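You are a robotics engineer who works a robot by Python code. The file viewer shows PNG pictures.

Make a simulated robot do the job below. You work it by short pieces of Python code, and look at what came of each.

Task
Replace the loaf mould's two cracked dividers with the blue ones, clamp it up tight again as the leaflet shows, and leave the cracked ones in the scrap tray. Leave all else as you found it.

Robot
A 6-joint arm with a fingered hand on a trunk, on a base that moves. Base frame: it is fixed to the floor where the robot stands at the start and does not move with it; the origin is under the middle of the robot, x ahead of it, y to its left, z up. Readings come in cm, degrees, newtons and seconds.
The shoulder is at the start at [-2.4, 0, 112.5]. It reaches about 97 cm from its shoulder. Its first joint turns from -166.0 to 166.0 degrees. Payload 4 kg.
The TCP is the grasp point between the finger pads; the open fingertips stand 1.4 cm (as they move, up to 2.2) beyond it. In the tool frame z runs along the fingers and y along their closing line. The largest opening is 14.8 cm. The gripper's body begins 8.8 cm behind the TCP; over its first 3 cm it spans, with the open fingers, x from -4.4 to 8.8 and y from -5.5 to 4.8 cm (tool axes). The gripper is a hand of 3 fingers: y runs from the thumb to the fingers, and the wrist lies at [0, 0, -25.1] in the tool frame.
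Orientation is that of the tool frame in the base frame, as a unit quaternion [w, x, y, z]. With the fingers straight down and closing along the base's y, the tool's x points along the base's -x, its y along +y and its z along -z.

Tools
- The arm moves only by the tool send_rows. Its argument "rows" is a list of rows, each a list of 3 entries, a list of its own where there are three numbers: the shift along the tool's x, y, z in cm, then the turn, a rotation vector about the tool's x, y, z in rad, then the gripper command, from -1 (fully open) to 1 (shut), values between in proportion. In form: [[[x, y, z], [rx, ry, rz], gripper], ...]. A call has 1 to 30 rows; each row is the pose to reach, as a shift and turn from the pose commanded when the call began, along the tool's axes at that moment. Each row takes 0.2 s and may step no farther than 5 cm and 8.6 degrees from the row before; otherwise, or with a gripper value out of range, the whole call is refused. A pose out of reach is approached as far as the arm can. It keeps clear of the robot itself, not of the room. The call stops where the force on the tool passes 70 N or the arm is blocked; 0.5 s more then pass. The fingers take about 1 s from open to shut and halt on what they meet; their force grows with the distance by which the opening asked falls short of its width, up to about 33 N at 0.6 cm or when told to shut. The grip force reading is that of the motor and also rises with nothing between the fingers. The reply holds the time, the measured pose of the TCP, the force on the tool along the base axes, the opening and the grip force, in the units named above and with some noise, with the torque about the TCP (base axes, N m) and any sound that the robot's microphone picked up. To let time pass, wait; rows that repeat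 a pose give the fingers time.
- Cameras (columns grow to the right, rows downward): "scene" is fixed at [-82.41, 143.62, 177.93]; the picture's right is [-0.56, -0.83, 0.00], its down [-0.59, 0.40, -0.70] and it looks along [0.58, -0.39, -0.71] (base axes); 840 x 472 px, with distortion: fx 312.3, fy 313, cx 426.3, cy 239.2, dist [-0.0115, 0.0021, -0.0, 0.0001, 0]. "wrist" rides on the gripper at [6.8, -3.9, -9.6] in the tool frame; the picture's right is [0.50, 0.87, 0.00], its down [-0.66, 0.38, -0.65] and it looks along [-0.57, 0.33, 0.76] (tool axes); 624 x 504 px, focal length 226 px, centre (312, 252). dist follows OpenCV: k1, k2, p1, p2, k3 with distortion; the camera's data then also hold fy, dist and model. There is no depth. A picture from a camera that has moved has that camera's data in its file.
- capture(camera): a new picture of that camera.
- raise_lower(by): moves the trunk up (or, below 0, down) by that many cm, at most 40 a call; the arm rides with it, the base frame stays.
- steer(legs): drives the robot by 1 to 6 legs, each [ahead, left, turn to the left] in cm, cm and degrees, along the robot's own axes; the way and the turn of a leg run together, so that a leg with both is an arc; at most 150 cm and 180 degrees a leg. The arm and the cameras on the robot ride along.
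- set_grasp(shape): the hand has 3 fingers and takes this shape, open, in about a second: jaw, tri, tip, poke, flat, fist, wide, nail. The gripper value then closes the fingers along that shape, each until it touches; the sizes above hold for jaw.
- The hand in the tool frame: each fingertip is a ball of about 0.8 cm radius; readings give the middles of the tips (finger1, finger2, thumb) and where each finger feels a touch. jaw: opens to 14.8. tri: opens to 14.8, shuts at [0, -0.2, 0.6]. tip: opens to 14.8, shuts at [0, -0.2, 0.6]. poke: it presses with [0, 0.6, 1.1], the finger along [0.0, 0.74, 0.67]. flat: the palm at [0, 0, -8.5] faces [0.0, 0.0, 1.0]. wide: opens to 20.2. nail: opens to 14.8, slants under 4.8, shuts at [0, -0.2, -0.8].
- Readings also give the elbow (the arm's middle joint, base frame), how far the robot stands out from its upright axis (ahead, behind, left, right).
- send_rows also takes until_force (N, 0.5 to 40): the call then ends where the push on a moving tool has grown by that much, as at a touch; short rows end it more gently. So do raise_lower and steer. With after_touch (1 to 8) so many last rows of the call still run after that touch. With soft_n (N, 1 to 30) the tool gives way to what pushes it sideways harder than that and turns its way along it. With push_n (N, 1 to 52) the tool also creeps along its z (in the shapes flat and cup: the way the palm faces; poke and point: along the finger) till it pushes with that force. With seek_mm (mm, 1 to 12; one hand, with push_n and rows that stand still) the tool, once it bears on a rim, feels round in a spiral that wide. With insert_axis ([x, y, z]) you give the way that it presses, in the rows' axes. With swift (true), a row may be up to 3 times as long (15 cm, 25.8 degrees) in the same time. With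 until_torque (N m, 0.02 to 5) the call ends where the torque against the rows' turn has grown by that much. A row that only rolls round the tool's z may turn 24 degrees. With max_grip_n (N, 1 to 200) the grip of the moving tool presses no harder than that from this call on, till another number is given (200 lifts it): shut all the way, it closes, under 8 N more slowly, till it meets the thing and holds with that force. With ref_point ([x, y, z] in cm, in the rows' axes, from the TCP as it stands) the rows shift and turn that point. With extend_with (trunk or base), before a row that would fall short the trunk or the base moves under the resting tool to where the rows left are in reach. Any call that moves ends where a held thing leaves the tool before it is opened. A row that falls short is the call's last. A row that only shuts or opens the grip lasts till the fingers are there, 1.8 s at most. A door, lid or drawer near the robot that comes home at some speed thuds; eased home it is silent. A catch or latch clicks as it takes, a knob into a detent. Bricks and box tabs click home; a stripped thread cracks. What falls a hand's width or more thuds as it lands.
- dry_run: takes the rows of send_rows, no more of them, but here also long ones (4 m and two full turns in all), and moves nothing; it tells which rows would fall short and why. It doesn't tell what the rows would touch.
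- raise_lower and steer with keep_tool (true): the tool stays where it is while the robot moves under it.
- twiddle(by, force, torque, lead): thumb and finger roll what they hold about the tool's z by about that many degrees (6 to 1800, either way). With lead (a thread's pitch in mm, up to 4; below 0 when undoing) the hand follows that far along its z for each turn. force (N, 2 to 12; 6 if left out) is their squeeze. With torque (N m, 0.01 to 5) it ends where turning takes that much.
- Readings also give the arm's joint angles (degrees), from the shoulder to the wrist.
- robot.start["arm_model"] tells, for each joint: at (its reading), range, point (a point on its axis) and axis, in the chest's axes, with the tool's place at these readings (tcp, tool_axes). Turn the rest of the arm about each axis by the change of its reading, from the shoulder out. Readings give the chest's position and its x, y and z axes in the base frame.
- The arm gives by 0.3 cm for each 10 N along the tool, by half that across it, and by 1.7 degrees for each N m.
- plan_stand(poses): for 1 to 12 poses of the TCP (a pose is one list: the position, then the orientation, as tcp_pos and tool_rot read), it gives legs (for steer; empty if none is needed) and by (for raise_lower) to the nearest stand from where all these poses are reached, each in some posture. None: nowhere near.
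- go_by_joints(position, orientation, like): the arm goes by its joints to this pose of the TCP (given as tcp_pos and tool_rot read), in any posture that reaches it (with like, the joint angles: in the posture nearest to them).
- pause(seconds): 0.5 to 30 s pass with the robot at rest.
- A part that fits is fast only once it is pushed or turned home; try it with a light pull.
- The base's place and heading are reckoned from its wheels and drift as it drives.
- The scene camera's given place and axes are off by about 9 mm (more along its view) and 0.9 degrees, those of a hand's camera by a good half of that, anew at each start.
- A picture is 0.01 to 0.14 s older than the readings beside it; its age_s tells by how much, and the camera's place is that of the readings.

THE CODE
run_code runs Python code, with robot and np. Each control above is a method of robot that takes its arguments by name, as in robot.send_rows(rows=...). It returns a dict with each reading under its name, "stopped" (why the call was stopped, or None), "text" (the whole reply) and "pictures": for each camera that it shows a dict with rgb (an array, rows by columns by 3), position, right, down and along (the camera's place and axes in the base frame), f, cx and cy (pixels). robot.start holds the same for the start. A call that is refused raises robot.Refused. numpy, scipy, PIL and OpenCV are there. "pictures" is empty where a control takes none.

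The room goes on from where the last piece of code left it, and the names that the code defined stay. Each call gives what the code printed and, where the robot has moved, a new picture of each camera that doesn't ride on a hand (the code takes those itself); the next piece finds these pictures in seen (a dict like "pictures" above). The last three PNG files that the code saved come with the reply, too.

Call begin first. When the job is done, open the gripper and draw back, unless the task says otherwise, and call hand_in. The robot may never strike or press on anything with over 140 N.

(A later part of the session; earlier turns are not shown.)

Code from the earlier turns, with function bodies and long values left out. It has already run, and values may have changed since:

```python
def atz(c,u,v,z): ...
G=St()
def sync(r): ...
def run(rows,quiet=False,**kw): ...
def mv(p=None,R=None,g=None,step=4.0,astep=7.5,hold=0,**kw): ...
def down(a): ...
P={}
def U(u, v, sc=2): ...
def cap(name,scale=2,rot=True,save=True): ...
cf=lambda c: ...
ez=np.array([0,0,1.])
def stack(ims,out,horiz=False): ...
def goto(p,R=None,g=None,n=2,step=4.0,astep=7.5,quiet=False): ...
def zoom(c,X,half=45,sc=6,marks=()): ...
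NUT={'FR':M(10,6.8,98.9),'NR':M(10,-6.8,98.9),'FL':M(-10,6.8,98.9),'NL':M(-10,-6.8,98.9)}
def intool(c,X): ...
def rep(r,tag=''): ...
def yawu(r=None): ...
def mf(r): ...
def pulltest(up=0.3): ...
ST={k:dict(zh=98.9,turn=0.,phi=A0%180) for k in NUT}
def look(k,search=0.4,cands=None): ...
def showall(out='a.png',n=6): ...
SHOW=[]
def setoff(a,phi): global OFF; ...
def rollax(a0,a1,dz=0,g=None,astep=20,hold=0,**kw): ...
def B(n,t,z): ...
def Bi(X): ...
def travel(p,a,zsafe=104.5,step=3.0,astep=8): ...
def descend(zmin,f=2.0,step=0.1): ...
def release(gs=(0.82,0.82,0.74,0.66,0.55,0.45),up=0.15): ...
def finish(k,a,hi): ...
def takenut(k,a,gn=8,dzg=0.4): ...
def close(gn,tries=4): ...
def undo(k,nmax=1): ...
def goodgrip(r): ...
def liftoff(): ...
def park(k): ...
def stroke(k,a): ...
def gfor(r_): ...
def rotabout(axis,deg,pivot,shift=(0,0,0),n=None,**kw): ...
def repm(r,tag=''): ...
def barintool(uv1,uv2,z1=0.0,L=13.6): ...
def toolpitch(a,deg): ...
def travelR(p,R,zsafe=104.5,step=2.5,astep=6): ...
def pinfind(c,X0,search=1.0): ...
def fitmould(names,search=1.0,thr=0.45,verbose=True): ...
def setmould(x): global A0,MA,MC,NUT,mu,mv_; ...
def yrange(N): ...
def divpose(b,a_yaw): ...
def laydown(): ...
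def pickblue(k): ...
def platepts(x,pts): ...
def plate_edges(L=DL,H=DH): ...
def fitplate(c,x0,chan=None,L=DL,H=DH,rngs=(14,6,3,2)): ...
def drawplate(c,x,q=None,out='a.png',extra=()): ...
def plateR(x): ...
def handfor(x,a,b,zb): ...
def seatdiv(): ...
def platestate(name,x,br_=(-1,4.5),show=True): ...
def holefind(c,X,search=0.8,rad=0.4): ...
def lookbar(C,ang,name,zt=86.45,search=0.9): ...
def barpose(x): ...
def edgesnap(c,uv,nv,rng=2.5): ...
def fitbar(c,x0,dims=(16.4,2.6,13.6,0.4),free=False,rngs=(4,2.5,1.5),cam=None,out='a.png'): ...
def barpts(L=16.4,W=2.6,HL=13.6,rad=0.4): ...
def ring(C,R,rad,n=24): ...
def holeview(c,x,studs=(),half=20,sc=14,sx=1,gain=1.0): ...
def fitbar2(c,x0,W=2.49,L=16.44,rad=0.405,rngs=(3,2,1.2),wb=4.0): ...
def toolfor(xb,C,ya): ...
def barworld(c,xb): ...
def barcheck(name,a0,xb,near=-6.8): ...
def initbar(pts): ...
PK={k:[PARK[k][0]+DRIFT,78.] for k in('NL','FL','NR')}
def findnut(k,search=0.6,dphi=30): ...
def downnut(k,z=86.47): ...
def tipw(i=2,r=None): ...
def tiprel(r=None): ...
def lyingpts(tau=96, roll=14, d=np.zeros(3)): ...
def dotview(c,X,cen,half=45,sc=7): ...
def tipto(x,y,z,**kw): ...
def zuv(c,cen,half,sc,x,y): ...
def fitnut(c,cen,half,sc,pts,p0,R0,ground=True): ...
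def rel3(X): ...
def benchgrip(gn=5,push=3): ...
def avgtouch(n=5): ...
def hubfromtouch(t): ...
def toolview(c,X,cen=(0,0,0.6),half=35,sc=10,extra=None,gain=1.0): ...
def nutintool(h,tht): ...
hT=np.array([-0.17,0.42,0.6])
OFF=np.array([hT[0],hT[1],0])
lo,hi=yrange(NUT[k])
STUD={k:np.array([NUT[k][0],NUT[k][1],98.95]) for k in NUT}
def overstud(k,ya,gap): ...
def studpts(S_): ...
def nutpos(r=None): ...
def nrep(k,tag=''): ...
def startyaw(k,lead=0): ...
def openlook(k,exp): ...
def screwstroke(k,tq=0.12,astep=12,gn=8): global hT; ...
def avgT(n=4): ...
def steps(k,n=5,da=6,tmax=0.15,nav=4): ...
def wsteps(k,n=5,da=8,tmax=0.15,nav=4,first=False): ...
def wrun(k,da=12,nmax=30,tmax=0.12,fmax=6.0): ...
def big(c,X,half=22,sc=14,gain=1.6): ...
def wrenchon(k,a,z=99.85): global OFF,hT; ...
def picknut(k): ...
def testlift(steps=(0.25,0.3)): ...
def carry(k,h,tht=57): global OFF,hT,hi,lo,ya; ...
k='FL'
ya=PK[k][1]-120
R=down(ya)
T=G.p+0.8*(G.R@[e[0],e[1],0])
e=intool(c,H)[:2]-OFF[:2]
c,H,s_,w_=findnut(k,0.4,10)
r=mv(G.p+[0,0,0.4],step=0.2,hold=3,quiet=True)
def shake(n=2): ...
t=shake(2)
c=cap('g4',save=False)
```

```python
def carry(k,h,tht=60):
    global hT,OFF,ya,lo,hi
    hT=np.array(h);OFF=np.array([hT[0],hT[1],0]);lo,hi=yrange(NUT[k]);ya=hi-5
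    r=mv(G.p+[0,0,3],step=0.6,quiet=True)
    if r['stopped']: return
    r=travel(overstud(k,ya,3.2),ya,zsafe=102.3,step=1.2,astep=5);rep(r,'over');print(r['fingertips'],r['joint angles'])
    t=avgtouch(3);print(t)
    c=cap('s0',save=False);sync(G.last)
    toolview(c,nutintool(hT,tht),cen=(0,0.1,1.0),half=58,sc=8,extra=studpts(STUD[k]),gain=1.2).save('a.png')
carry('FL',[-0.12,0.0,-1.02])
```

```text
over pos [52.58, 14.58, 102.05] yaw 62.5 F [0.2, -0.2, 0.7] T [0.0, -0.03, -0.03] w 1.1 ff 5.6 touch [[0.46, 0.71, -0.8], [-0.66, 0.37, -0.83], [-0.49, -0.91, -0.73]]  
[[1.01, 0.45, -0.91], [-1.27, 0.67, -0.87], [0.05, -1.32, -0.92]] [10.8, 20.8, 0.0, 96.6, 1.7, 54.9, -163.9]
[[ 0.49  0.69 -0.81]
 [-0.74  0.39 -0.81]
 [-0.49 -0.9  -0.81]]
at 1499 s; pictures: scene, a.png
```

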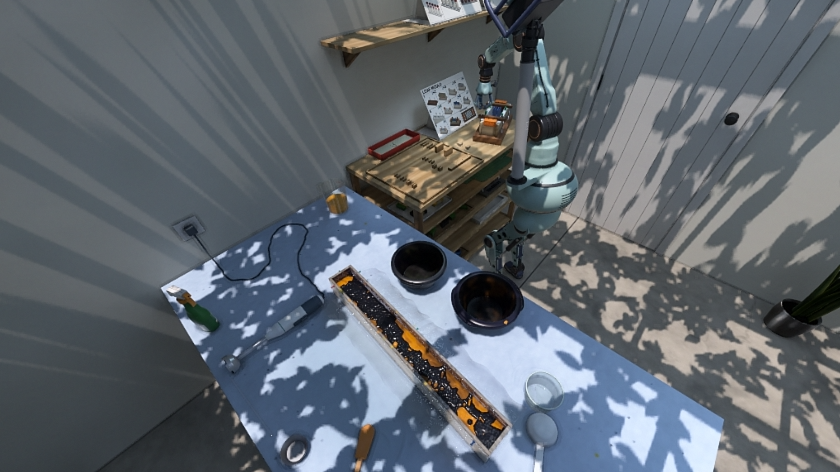

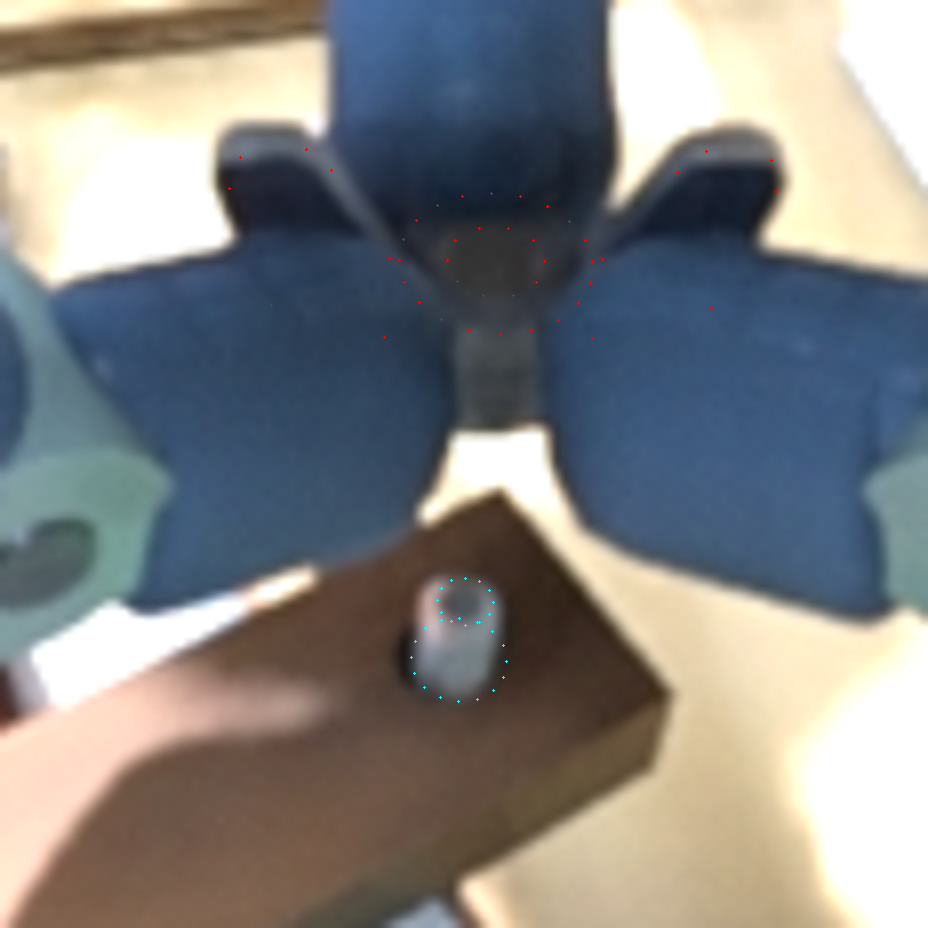

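```python
def seatnut(k,tht=60):
    r=mv(overstud(k,ya,1.1),down(ya),step=0.6,hold=2,quiet=True);c=cap('s1',save=False);nrep(k,'hover1')
    SHOW.append(toolview(c,nutintool(hT,tht),cen=(0,0.1,0.0),half=42,sc=7,extra=studpts(STUD[k]),gain=1.2))
    d=nutpos()-STUD[k];T=overstud(k,ya,0.3)-0.5*np.array([d[0],d[1],0])
    r=mv(T,down(ya),step=0.3,hold=2,quiet=True);nrep(k,'hover')
    for i in range(2):
        d=nutpos()-STUD[k]
        if np.hypot(d[0],d[1])<0.12: break
        r=mv(G.p-0.6*np.array([d[0],d[1],0]),hold=2,quiet=True);nrep(k,'adj')
    r=mv(G.p-[0,0,0.85],step=0.08,hold=2,quiet=True,until_force=3,soft_n=1);nrep(k,'down')
    c=cap('s1',save=False);nrep(k)
    SHOW.append(toolview(c,nutintool(hT,tht),cen=(0,0.1,0.0),half=42,sc=7,extra=studpts(STUD[k]),gain=1.2));showall()
seatnut('FL')
```

```text
hover1 nut off [-0.08  0.26] hubtop 100.83 yaw 62 F [ 0.3  -0.02 -0.51] T [0.0, -0.02, -0.01] w 1.1 ff 4.9 [[0.48, 0.76, -0.82], [-0.67, 0.39, -0.78], [-0.5, -0.88, -0.75]]  
hover nut off [ 0.09 -0.07] hubtop 100.04 yaw 62 F [-0.46 -0.36  0.19] T [0.02, 0.02, 0.01] w 1.04 ff 5.0 [[0.5, 0.66, -0.83], [-0.74, 0.45, -0.68], [-0.41, -0.75, -0.93]]  
t 1504.2 pos [52.71, 14.84, 98.81] F [-0.9, -0.7, 0.9] T [-0.01, 0.02, 0.0] w 1.05 ff 4.6 stop stopped in row 8: the force on the tool changed by as much as was asked; the commanded pose now lies on the row's line, as far along as the tool got
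   | touch: [[0.41, 0.54, -0.81], [-0.72, 0.36, -0.84], [-0.46, -0.75, -0.77]]
down nut off [0.08 0.04] hubtop 99.83 yaw 62 F [-0.9 -0.7  0.9] T [-0.01, 0.02, 0.0] w 1.05 ff 4.6 [[0.41, 0.54, -0.81], [-0.72, 0.36, -0.84], [-0.46, -0.75, -0.77]] stopped in row 8: the force on the tool changed by as much as was aske 
 nut off [0.08 0.03] hubtop 99.84 yaw 62 F [-0.87 -0.23 -0.63] T [0.02, 0.0, 0.02] w 1.03 ff 5.0 [[0.56, 0.45, -0.76], [-0.67, 0.4, -0.84], [-0.23, -0.76, -0.71]]
at 1505 s; pictures: scene, a.png
```

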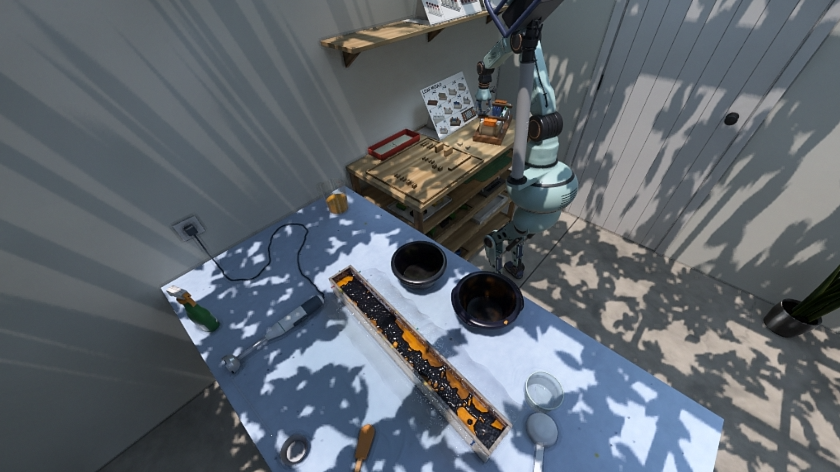

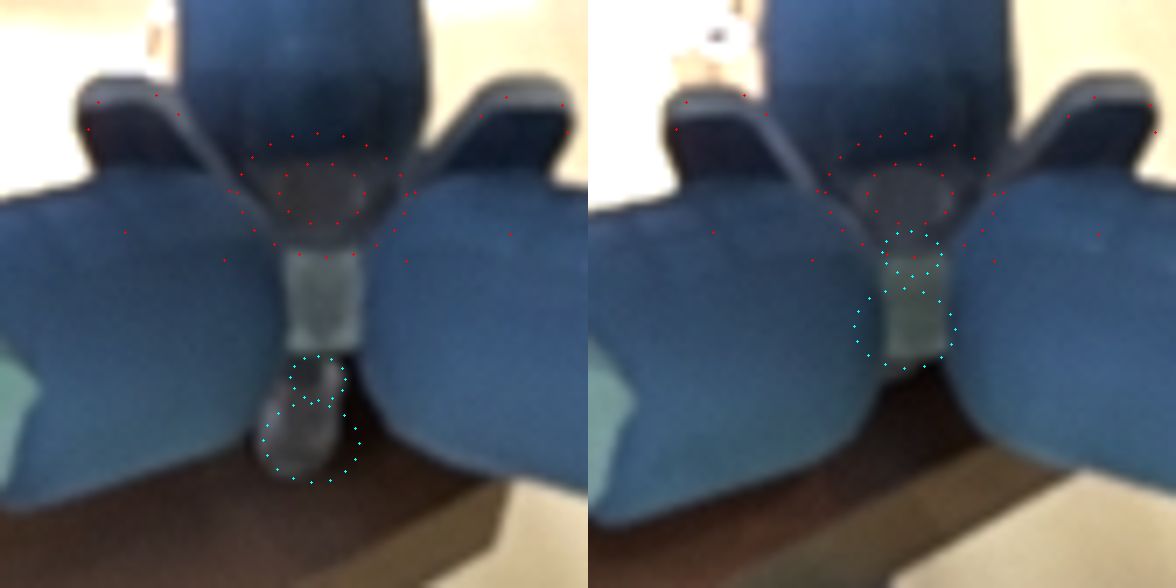

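```python
sync(G.last)
p0=G.p+np.array([-0.14,-0.05,0]);R0=down(ya)
r=run([(p0+[0,0,0.05],R0,1.0)]+[(p0-ez*d,R0,1.0) for d in(0,0.07,0.14,0.21,0.28,0.35,0.42,0.5,0.56,0.56,0.56)],quiet=True,until_force=3.5,soft_n=1);nrep(k,'down')
c=cap('s1',save=False);nrep(k)
toolview(c,nutintool(hT,60),cen=(0,0.1,0.0),half=42,sc=7,extra=studpts(STUD[k]),gain=1.4).save('a.png')
```

```text
down nut off [0.   0.06] hubtop 99.40 yaw 62 F [ 0.8  -0.12  1.44] T [0.04, 0.0, -0.02] w 1.04 ff 4.3 [[0.52, 0.46, -0.87], [-0.75, 0.38, -0.4], [-0.29, -0.75, -0.95]]  
 nut off [0.   0.06] hubtop 99.40 yaw 62 F [ 0.36 -0.11  0.48] T [0.04, 0.01, -0.03] w 1.04 ff 4.9 [[0.53, 0.49, -0.89], [-0.76, 0.41, -0.45], [-0.25, -0.78, -0.88]]
at 1508 s; pictures: scene, a.png
```

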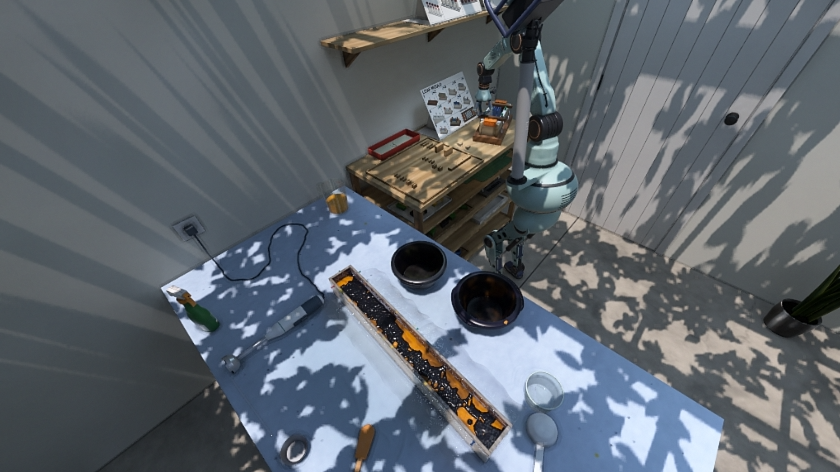

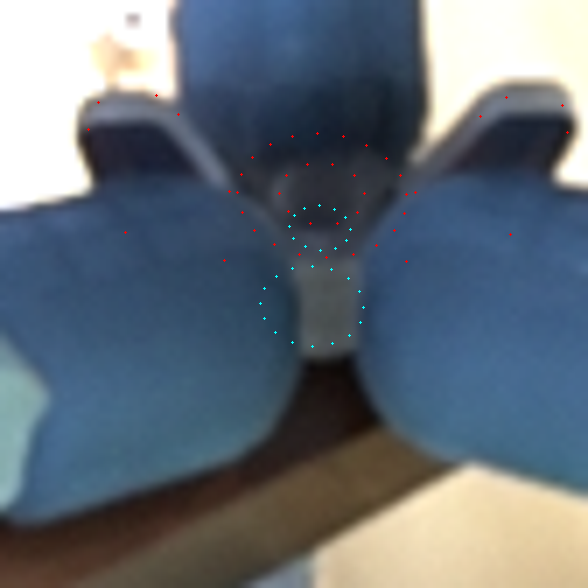

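```python
def catch(k):
    sync(G.last);a0=yawu()
    for a1 in(a0-110,a0-220,lo):
        r=rollax(yawu(),a1,astep=8,hold=2,soft_n=2.5,push_n=1.5);nrep(k,'turn')
        if r['stopped']: return False
    r=pulltest(0.25);ok=mf(r)[2]<-1.2
    r=run([(G.p-[0,0,0.2],G.R,1.0)]*2+[(G.p-[0,0,0.1],G.R,g) for g in(0.85,0.75,0.65,0.55,0.5)],quiet=True)
    ST[k]={'zh':99.27,'turn':0.,'phi':0.}
    c,H,s_,w_=look(k);print(ok,H-NUT[k],s_,w_,intool(c,H),'yaw',yawu());ST[k]['phi']=w_[0]
    SHOW.append(zoom(c,H,half=40,sc=8));showall();return ok
catch('FL')
```

```text
turn nut off [-0.13  0.02] hubtop 99.26 yaw -48 F [-3.01  1.18  2.15] T [-0.05, -0.01, 0.04] w 1.04 ff 5.2 [[0.65, 0.5, -0.86], [-0.67, 0.44, -0.68], [-0.03, -0.65, -0.81]]  
turn nut off [-0.1   0.16] hubtop 99.25 yaw -158 F [0.89 1.35 1.12] T [-0.01, 0.0, 0.05] w 1.11 ff 4.3 [[0.54, 0.63, -0.92], [-0.71, 0.44, -0.66], [-0.1, -0.61, -0.9]]  
turn nut off [ 0.02 -0.09] hubtop 99.10 yaw -266 F [ 1.74 -1.73  1.78] T [0.01, 0.02, 0.03] w 1.11 ff 4.7 [[0.48, 0.57, -0.93], [-0.75, 0.33, -0.87], [-0.1, -0.6, -0.79]]  
  pull pos [52.71, 14.73, 98.27] yaw 93.8 F [2.29, -1.59, -2.01] T [-0.01, 0.01, 0.01] w 1.09 ff 5.2 touch [[0.55, 0.57, -0.85], [-0.67, 0.34, -0.71], [-0.21, -0.68, -0.78]]  
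True [-0.01  0.12  0.37] 10.448435 (np.float64(38.0), np.float32(7.760599), np.float32(2.8578608)) [-0.26  0.05 -0.96] yaw -266.189609106338
at 1522 s; pictures: scene, a.png
```

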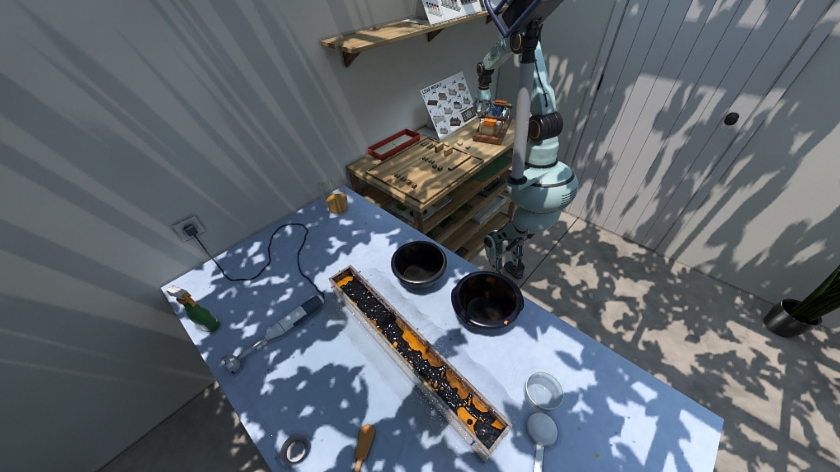

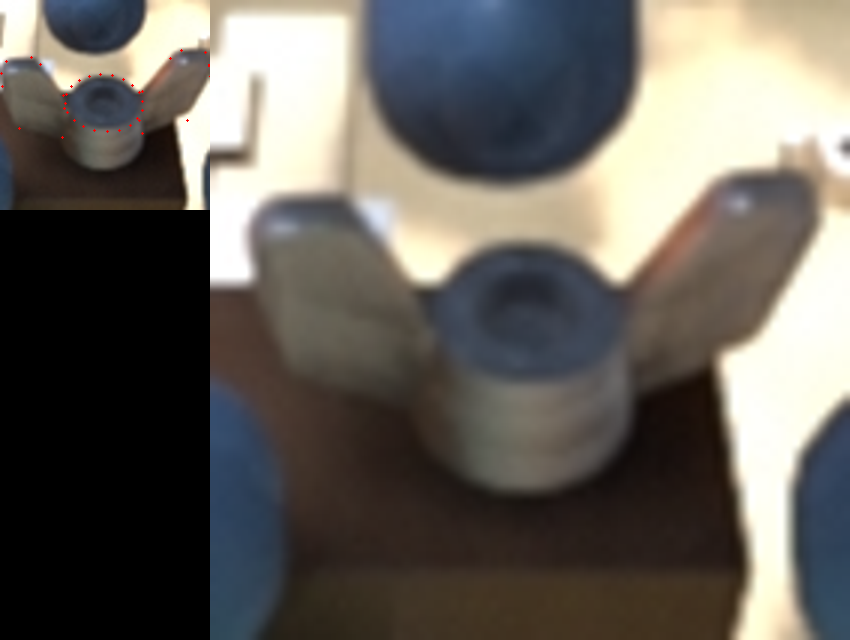

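```python
cfa=cf(P['fall']);rim=[atz(cfa,*U(*q),85.8) for q in((440,470),(495,650),(545,850))];print([Bi(x) for x in rim],Bi(PK['NR'][0]),Bi(PK['FR'][0]))
def touchdown():
    for i in range(7):
        r=mv(hold=3,quiet=True,push_n=3)
        if r.get('touch') and mf(r)[2]>1.5: break
    rep(r,'touch');return r
def picknail(k,dy=-300):
    sync(G.last);ya=PK[k][1]+dy
    r=mv(G.p+[0,0,2.5],step=0.6,quiet=True)
    r=travel(PK[k][0]+[0,0,2.2],ya,zsafe=103)
    if r['stopped']: return
    c,H,s_,w_=findnut(k,0.9);SHOW.pop()
    if s_<7: print('unsure');SHOW.append(zoom(c,H,half=60,sc=5));return
    PK[k]=[H,w_[0]];ya=PK[k][1]+dy;setoff(ya,PK[k][1]);R=down(ya);T=H-R@OFF;T[2]=85.45
    r=mv(T,R,step=0.3,hold=1,quiet=True,until_force=5);rep(r)
    if r.get('touch'): print('early touch');return
    c,H,s_,w_=findnut(k,0.4,10);SHOW.pop();e=intool(c,H)[:2]-OFF[:2]
    T=0.5*(G.p+G.R@[e[0],e[1],0])+0.5*T;T[2]=min(G.p[2],85.3)
    r=mv(T,R,hold=1,quiet=True);touchdown()
    c,H,s_,w_=findnut(k,0.45,10)
    r=mv(g=1,hold=4,quiet=True,max_grip_n=5,push_n=3);rep(r,'shut');print(r['fingertips'])
    r=mv(G.p+[0,0,0.45],step=0.2,hold=3,quiet=True);rep(r,'up');print(r['fingertips'])
    t=avgtouch(4);print(t)
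    c=cap('g3',save=False);sync(G.last)
    SHOW.append(toolview(c,nutintool(np.array([-0.12,0.0,-1.02]),60),cen=(0,0,-0.7),half=42,gain=1.4,sc=8))
k='NR';picknail(k);showall()
```

```text
[array([63.05, 24.19, 85.8 ]), array([49.04, 24.44, 85.8 ]), array([40.36, 24.98, 85.8 ])] [50.48 18.76 85.85] [56.63 18.47 85.85]
NR hub [43.71 31.14 85.85] sc 5.7 phi (np.float64(80.0), np.float32(2.4370015), np.float32(1.585247)) tool [-0.2   0.37  2.42]
unsure
at 1527 s; pictures: scene, a.png
```

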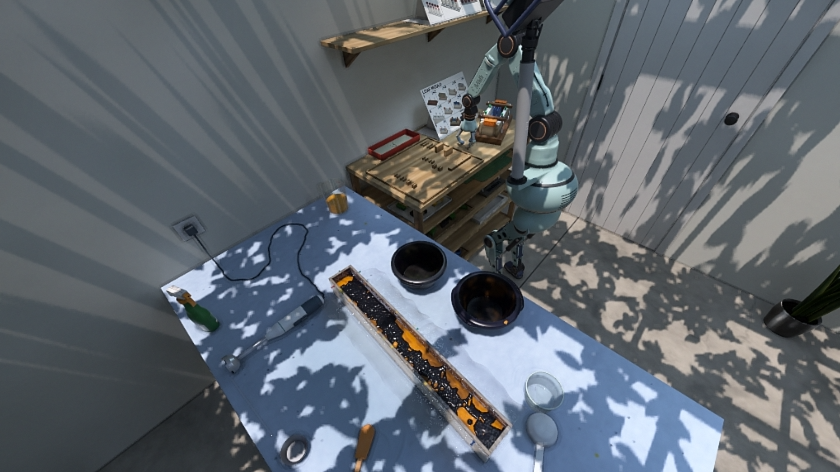

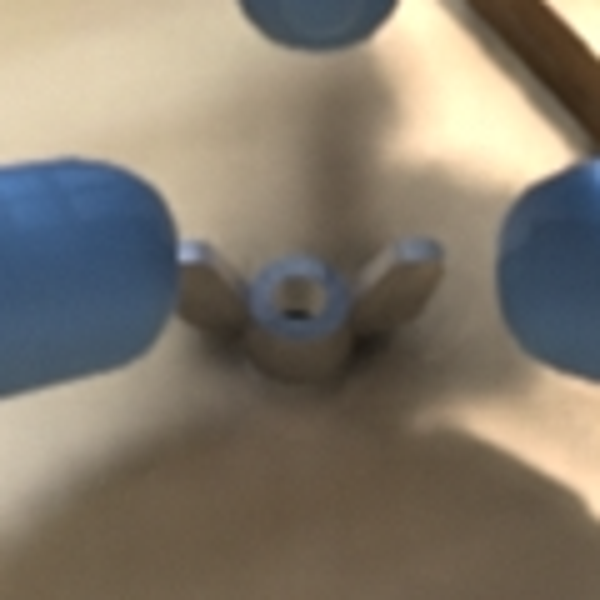

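```python
def picknail2(k,H,phi,dy=-300):
    PK[k]=[H,phi];ya=PK[k][1]+dy;setoff(ya,PK[k][1]);R=down(ya);T=H-R@OFF;T[2]=85.45
    r=mv(T,R,step=0.3,hold=1,quiet=True,until_force=5);rep(r)
    if r.get('touch'): print('early touch');return
    c,H,s_,w_=findnut(k,0.4,10);SHOW.pop();e=intool(c,H)[:2]-OFF[:2]
    T=0.5*(G.p+G.R@[e[0],e[1],0])+0.5*T;T[2]=min(G.p[2],85.3)
    r=mv(T,R,hold=1,quiet=True);touchdown()
    c,H,s_,w_=findnut(k,0.45,10)
    r=mv(g=1,hold=4,quiet=True,max_grip_n=5,push_n=3);rep(r,'shut');print(r['fingertips'])
    r=mv(G.p+[0,0,0.45],step=0.2,hold=3,quiet=True);rep(r,'up');print(r['fingertips'])
    t=avgtouch(4);print(t)
    c=cap('g3',save=False);sync(G.last)
    SHOW.append(toolview(c,nutintool(np.array([-0.12,0.0,-1.02]),60),cen=(0,0,-0.7),half=42,gain=1.4,sc=8))
picknail2('NR',np.array([43.74,31.15,85.85]),79.);showall()
```

```text
pos [43.94, 31.12, 85.27] yaw 139.0 F [-0.3, 0.6, -0.2] T [0.04, 0.03, 0.01] w 3.57 ff 0.0 touch None  
NR hub [43.76 31.23 85.85] sc 4.3 phi (np.float64(83.0), np.float32(2.07246), 0) tool [-0.19  0.03 -0.58]
touch pos [43.8, 31.06, 84.95] yaw 139.0 F [0.05, 0.02, 2.14] T [-0.03, -0.01, -0.03] w 3.71 ff 0.1 touch [[1.81, 1.03, 0.01], None, [-0.16, -2.53, 0.03]]  
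NR hub [43.82 31.15 85.85] sc 4.4 phi (np.float64(85.0), np.float32(2.1228292), np.float32(0.990127)) tool [-0.04 -0.09 -0.89]
shut pos [43.73, 31.14, 84.92] yaw 139.0 F [0.46, 0.04, 2.49] T [0.02, 0.02, -0.02] w 1.36 ff 1.1 touch [[0.93, 0.89, -0.42], [-0.98, 0.52, -0.52], [-0.15, -1.19, -0.31]]  
[[1.29, 0.66, -0.86], [-1.24, 0.84, -0.81], [-0.07, -1.28, -0.71]]
up pos [43.83, 31.23, 85.24] yaw 139.0 F [-0.1, 0.31, 0.18] T [-0.04, 0.02, -0.02] w 1.25 ff 5.2 touch [[0.51, 0.87, -0.87], [-0.74, 0.28, -0.81], [-0.46, -0.96, -0.78]]  
[[1.11, 0.5, -0.99], [-1.19, 0.67, -0.78], [-0.03, -1.31, -0.91]]
[[ 0.49  0.88 -0.89]
 [-0.74  0.33 -0.83]
 [-0.34 -0.93 -0.89]]
at 1539 s; pictures: scene, a.png
```

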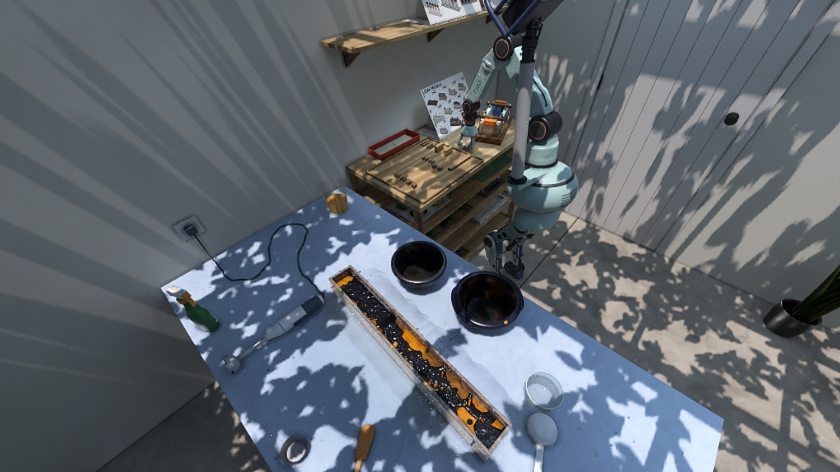

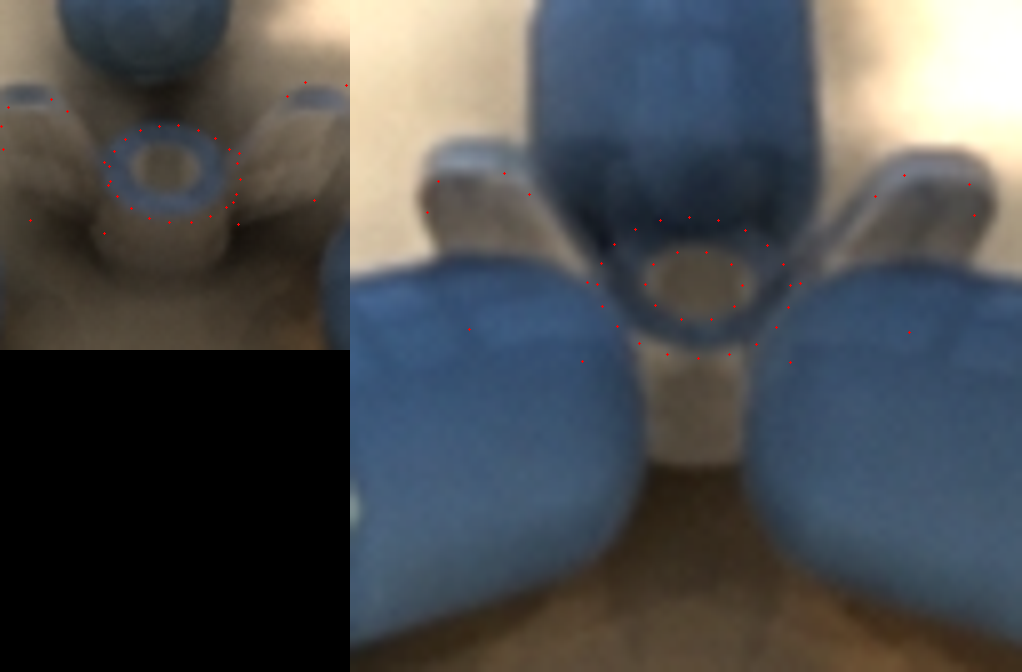

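```python
t=shake(1)
c=cap('g4',save=False);sync(G.last)
i0=toolview(c,nutintool(np.array([-0.13,-0.02,-1.02]),60),cen=(0,0,-0.7),half=42,gain=1.4,sc=8);i0.save('b.png')
if t is not None and t[:,2].max()<-0.6: carry('NR',[-0.13,-0.02,-1.02])
```

```text
None [[0.47, 0.91, -0.93], [-0.7, 0.29, -0.79], [-0.39, -0.88, -0.82]] [[1.13, 0.6, -0.9], [-1.08, 0.54, -0.98], [-0.03, -1.31, -0.91]] 4.9
over pos [52.47, -9.56, 102.16] yaw 39.4 F [0.2, -0.1, 0.8] T [0.0, 0.02, -0.01] w 1.28 ff 4.7 touch [[0.5, 0.92, -0.89], [-0.7, 0.33, -0.76], [-0.42, -0.88, -0.96]]  
[[1.1, 0.62, -1.01], [-1.22, 0.67, -0.89], [-0.02, -1.35, -0.86]] [34.7, 35.6, 0.0, 72.4, 4.8, 66.0, -165.5]
[[ 0.54  0.87 -0.9 ]
 [-0.68  0.25 -0.8 ]
 [-0.42 -0.89 -0.92]]
at 1563 s; pictures: scene, b.png, a.png
```

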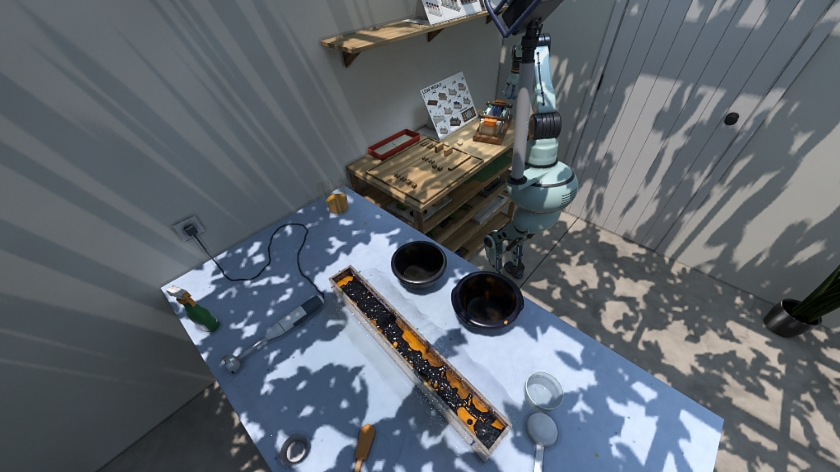

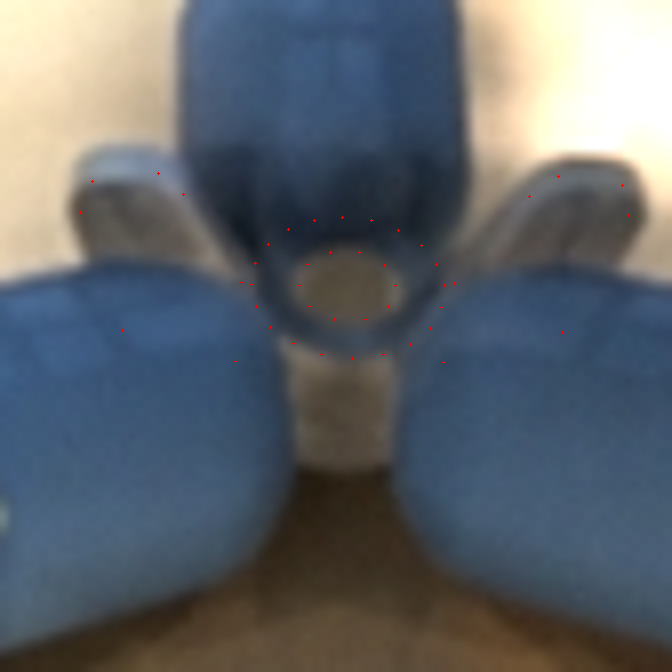

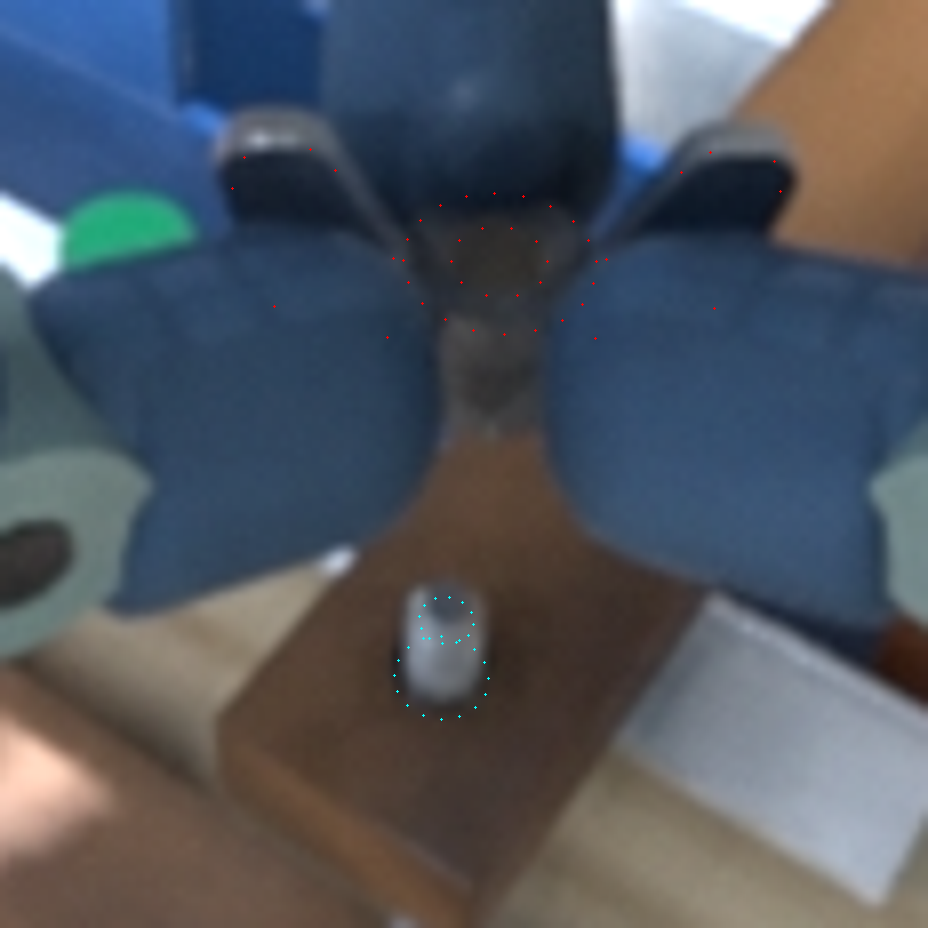

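```python
seatnut('NR')
```

```text
hover1 nut off [0.14 0.15] hubtop 100.79 yaw 39 F [ 0.07  0.25 -0.21] T [0.01, 0.05, 0.01] w 1.28 ff 5.3 [[0.47, 0.89, -0.88], [-0.72, 0.31, -0.79], [-0.44, -0.93, -0.84]]  
hover nut off [-0.02  0.03] hubtop 99.89 yaw 39 F [-0.15 -0.41  0.  ] T [0.01, -0.01, 0.0] w 1.28 ff 4.5 [[0.5, 0.86, -0.92], [-0.63, 0.31, -0.79], [-0.37, -0.9, -0.88]]  
down nut off [-0.05 -0.05] hubtop 99.35 yaw 39 F [ 0.29 -0.01  2.44] T [0.06, 0.01, 0.02] w 1.27 ff 5.0 [[0.5, 0.73, -0.96], [-0.65, 0.31, -0.55], [-0.42, -0.89, -0.91]]  
 nut off [-0.05 -0.05] hubtop 99.35 yaw 39 F [0.24 0.05 0.86] T [0.03, -0.01, 0.04] w 1.3 ff 5.3 [[0.5, 0.8, -0.86], [-0.66, 0.26, -0.55], [-0.42, -0.91, -0.87]]
at 1570 s; pictures: scene, a.png
```

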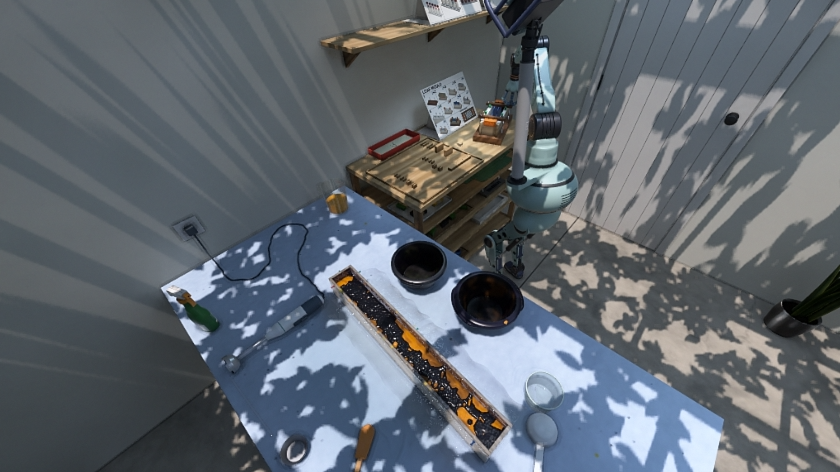

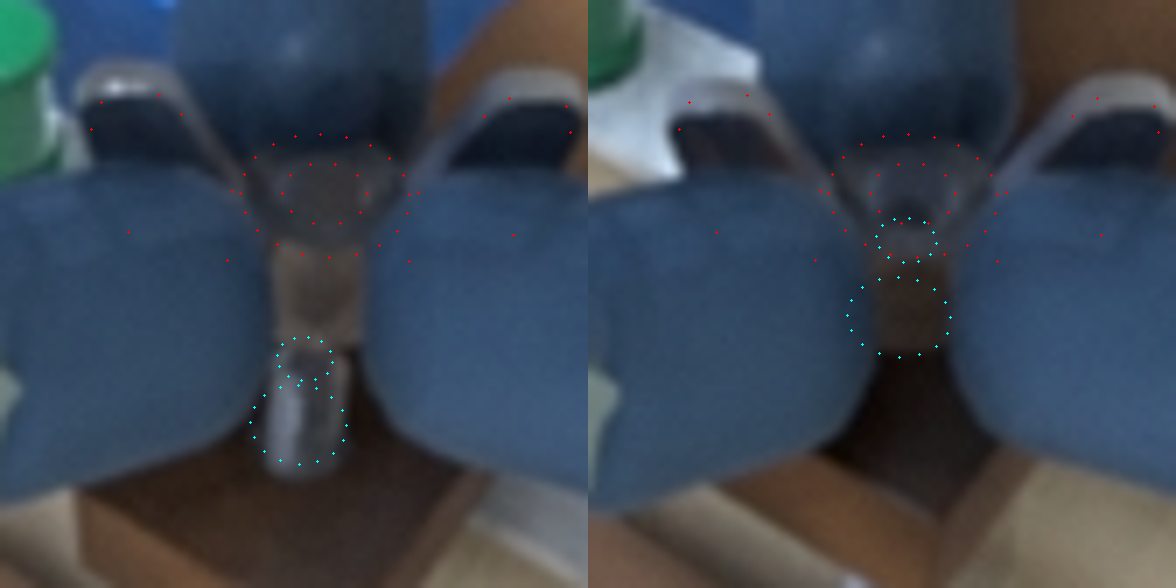

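```python
catch('NR')
```

```text
turn nut off [-0.06 -0.16] hubtop 99.31 yaw -71 F [-1.31  0.59  1.64] T [-0.04, -0.06, 0.01] w 1.21 ff 5.2 [[0.6, 0.78, -1.04], [-0.77, 0.34, -0.56], [-0.19, -0.73, -0.93]]  
turn nut off [-0.    0.15] hubtop 99.29 yaw -180 F [1.24 1.27 0.66] T [-0.01, 0.04, 0.03] w 1.24 ff 5.1 [[0.65, 0.81, -1.02], [-0.73, 0.36, -0.72], [-0.17, -0.76, -0.86]]  
turn nut off [0.07 0.16] hubtop 99.20 yaw -290 F [ 0.76 -0.76  0.99] T [0.05, 0.0, 0.03] w 1.23 ff 5.1 [[0.6, 0.7, -0.96], [-0.73, 0.47, -0.79], [-0.24, -0.69, -0.83]]  
  pull pos [52.65, -9.45, 98.11] yaw 70.4 F [0.75, -0.53, -1.48] T [-0.02, 0.0, 0.04] w 1.16 ff 4.8 touch [[0.56, 0.93, -0.86], [-0.7, 0.4, -0.58], [-0.3, -0.65, -0.99]]  
True [0.05 0.04 0.37] 6.192438 (np.float64(14.0), np.float32(4.0528526), np.float32(1.711606)) [-0.15  0.05 -1.13] yaw -289.6308673876187
at 1584 s; pictures: scene, a.png
```

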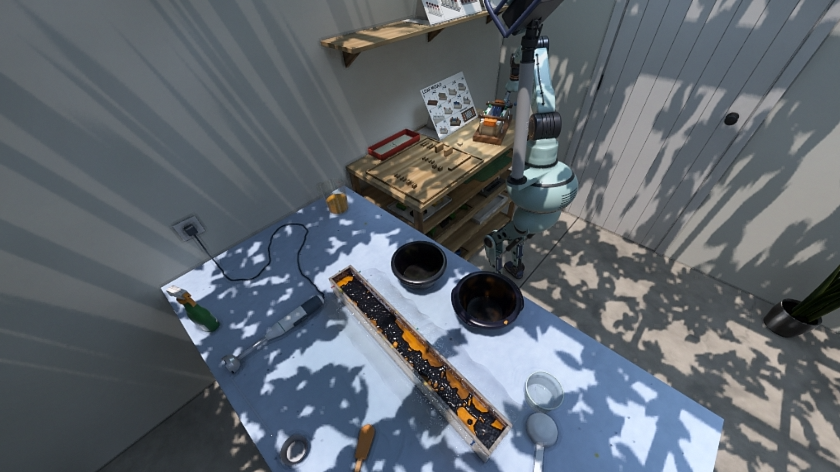

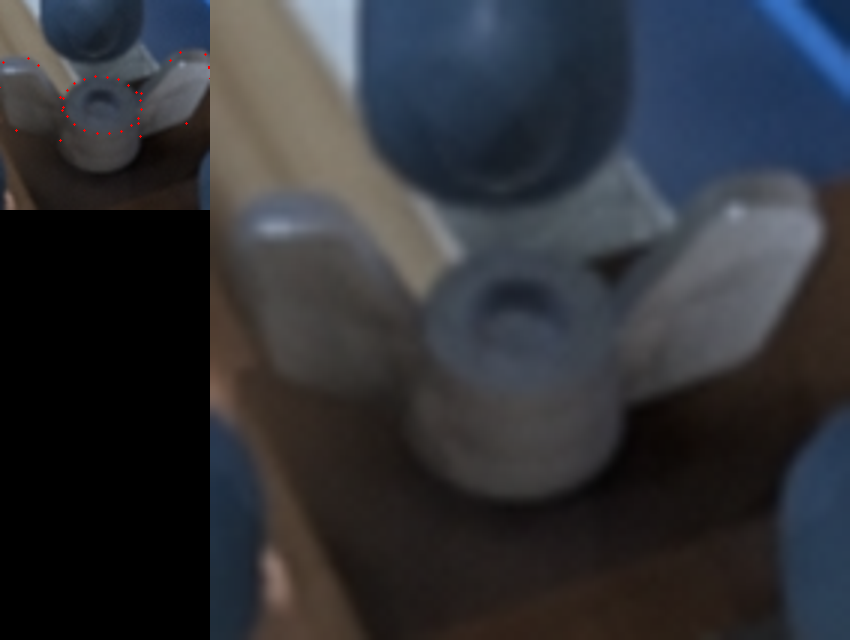

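```python
k='FR';sync(G.last);ya=PK[k][1]-300
r=mv(G.p+[0,0,2.5],step=0.6,quiet=True)
r=travel(PK[k][0]+[0,0,2.2],ya,zsafe=103);print(r['joint angles'])
c,H,s_,w_=findnut(k,0.9);showall()
```

```text
[-10.5, 31.5, 0.0, 105.7, -2.3, 35.4, 162.6]
FR hub [49.6  32.24 85.85] sc 13.3 phi (np.float64(66.0), np.float32(3.41791), np.float32(1.6191616)) tool [0.17 0.98 2.43]
at 1591 s; pictures: scene, a.png
```

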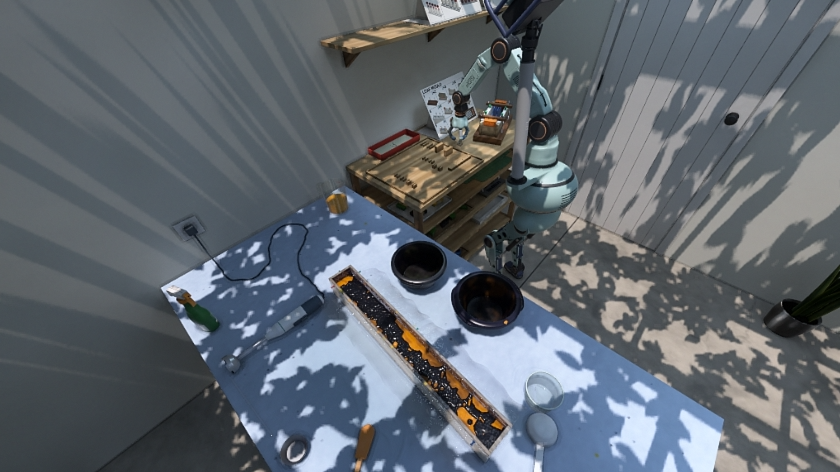

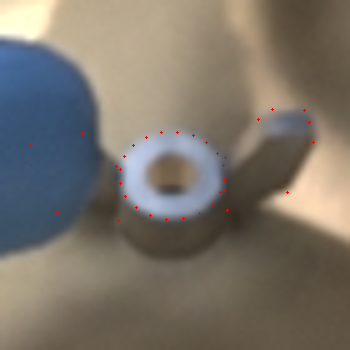

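```python
print(G.p)
PK[k]=[H,w_[0]]
r=goto([H[0],H[1],87.6],down(w_[0]-300),step=0.5)
c,H,s_,w_=findnut(k,0.5);SHOW.pop()
picknail2('FR',H,w_[0]);showall()
```

```text
[50.37 32.88 88.28]
goto err [ 0.01 -0.04  0.06] [0.  0.  0.1] F [0.6, 0.4, 0.6] None
FR hub [49.68 32.26 85.85] sc 7.1 phi (np.float64(64.0), np.float32(4.7258463), np.float32(1.4598249)) tool [ 0.07 -0.05  1.7 ]
 pos [49.66, 32.25, 85.38] yaw 124.3 F [-0.8, -0.8, -1.1] T [-0.03, -0.01, 0.0] w 3.54 ff 0.0 touch None  
FR hub [49.37 32.59 85.85] sc 6.0 phi (np.float64(62.0), np.float32(2.5664082), 0) tool [-0.45  0.06 -0.46]
touch pos [49.65, 32.44, 84.93] yaw 123.9 F [-0.16, -0.2, 3.36] T [-0.03, 0.0, 0.02] w 3.71 ff 0.0 touch [[1.89, 1.02, -0.03], [-1.89, 1.12, -0.05], [-0.01, -2.68, -0.01]]  
FR hub [49.29 32.21 85.85] sc 5.5 phi (np.float64(54.0), np.float32(1.1087835), np.float32(0.8199087)) tool [-0.02  0.42 -0.91]
shut pos [49.62, 32.44, 84.9] yaw 123.8 F [0.22, 0.12, 2.64] T [-0.02, 0.0, 0.01] w 1.2 ff 4.9 touch [[0.87, 0.83, -0.38], [-0.91, 0.58, -0.41], [-0.16, -1.1, -0.4]]  
[[1.2, 0.72, -0.82], [-1.36, 0.75, -0.8], [-0.08, -1.27, -0.75]]
up pos [49.53, 32.37, 85.2] yaw 123.8 F [0.23, 0.51, 0.0] T [-0.02, 0.04, 0.0] w 1.13 ff 4.8 touch [[0.48, 0.59, -0.84], [-0.75, 0.44, -0.75], [-0.48, -0.87, -0.85]]  
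[[1.06, 0.51, -0.87], [-1.2, 0.66, -0.81], [0.04, -1.28, -0.86]]
[[ 0.5   0.59 -0.77]
 [-0.7   0.41 -0.79]
 [-0.53 -0.87 -0.88]]
at 1605 s; pictures: scene, a.png
```

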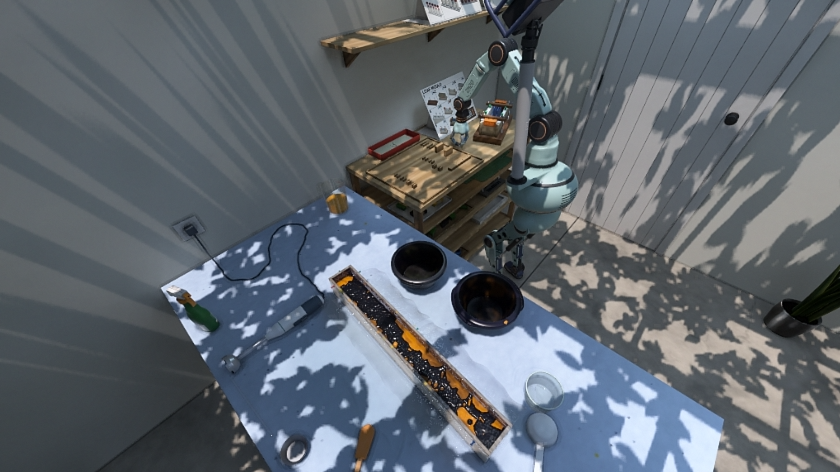

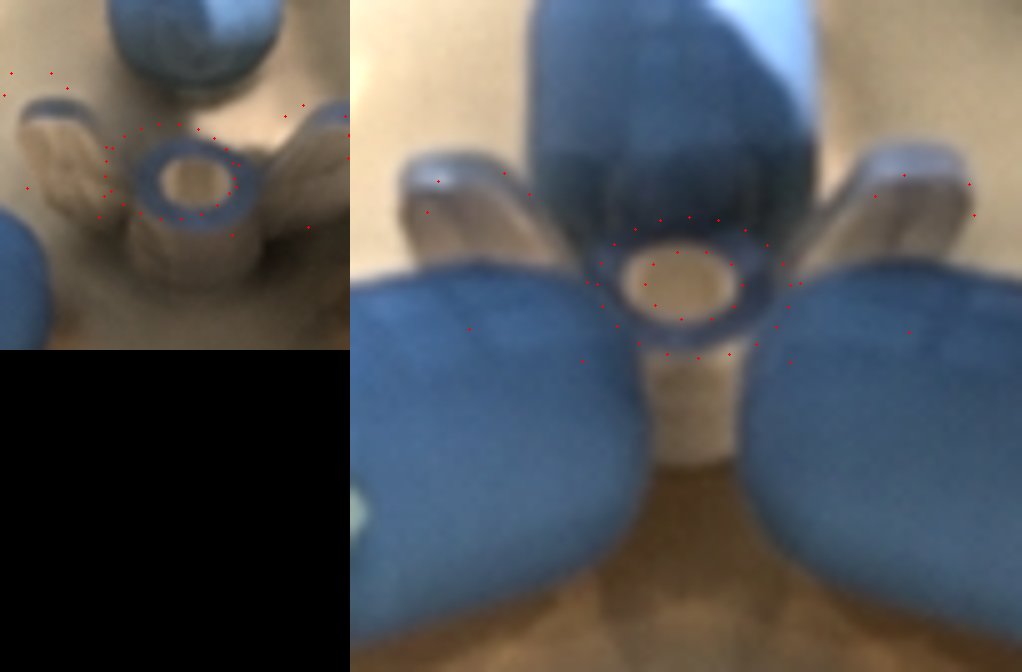

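```python
t=shake(1)
c=cap('g4',save=False);sync(G.last)
i0=toolview(c,nutintool(np.array([-0.08,0.07,-1.02]),60),cen=(0,0,-0.7),half=42,gain=1.4,sc=8);i0.save('b.png')
if t is not None and t[:,2].max()<-0.6: carry('FR',[-0.08,0.07,-1.02])
```

```text
None [[0.47, 0.61, -0.79], [-0.7, 0.38, -0.78], [-0.45, -0.88, -0.93]] [[0.99, 0.57, -0.89], [-1.25, 0.61, -0.9], [0.04, -1.28, -0.86]] 5.3
over pos [63.83, -1.59, 102.06] yaw 50.0 F [0.6, -0.2, -0.2] T [0.01, 0.01, 0.04] w 1.21 ff 4.8 touch [[0.45, 0.56, -0.88], [-0.65, 0.42, -0.8], [-0.39, -0.92, -0.88]]  
[[1.01, 0.55, -0.9], [-1.21, 0.75, -0.98], [0.04, -1.28, -0.86]] [23.3, 47.2, 0.0, 49.1, 3.2, 76.7, -163.6]
[[ 0.52  0.63 -0.79]
 [-0.7   0.38 -0.82]
 [-0.41 -0.84 -0.91]]
at 1630 s; pictures: scene, b.png, a.png
```

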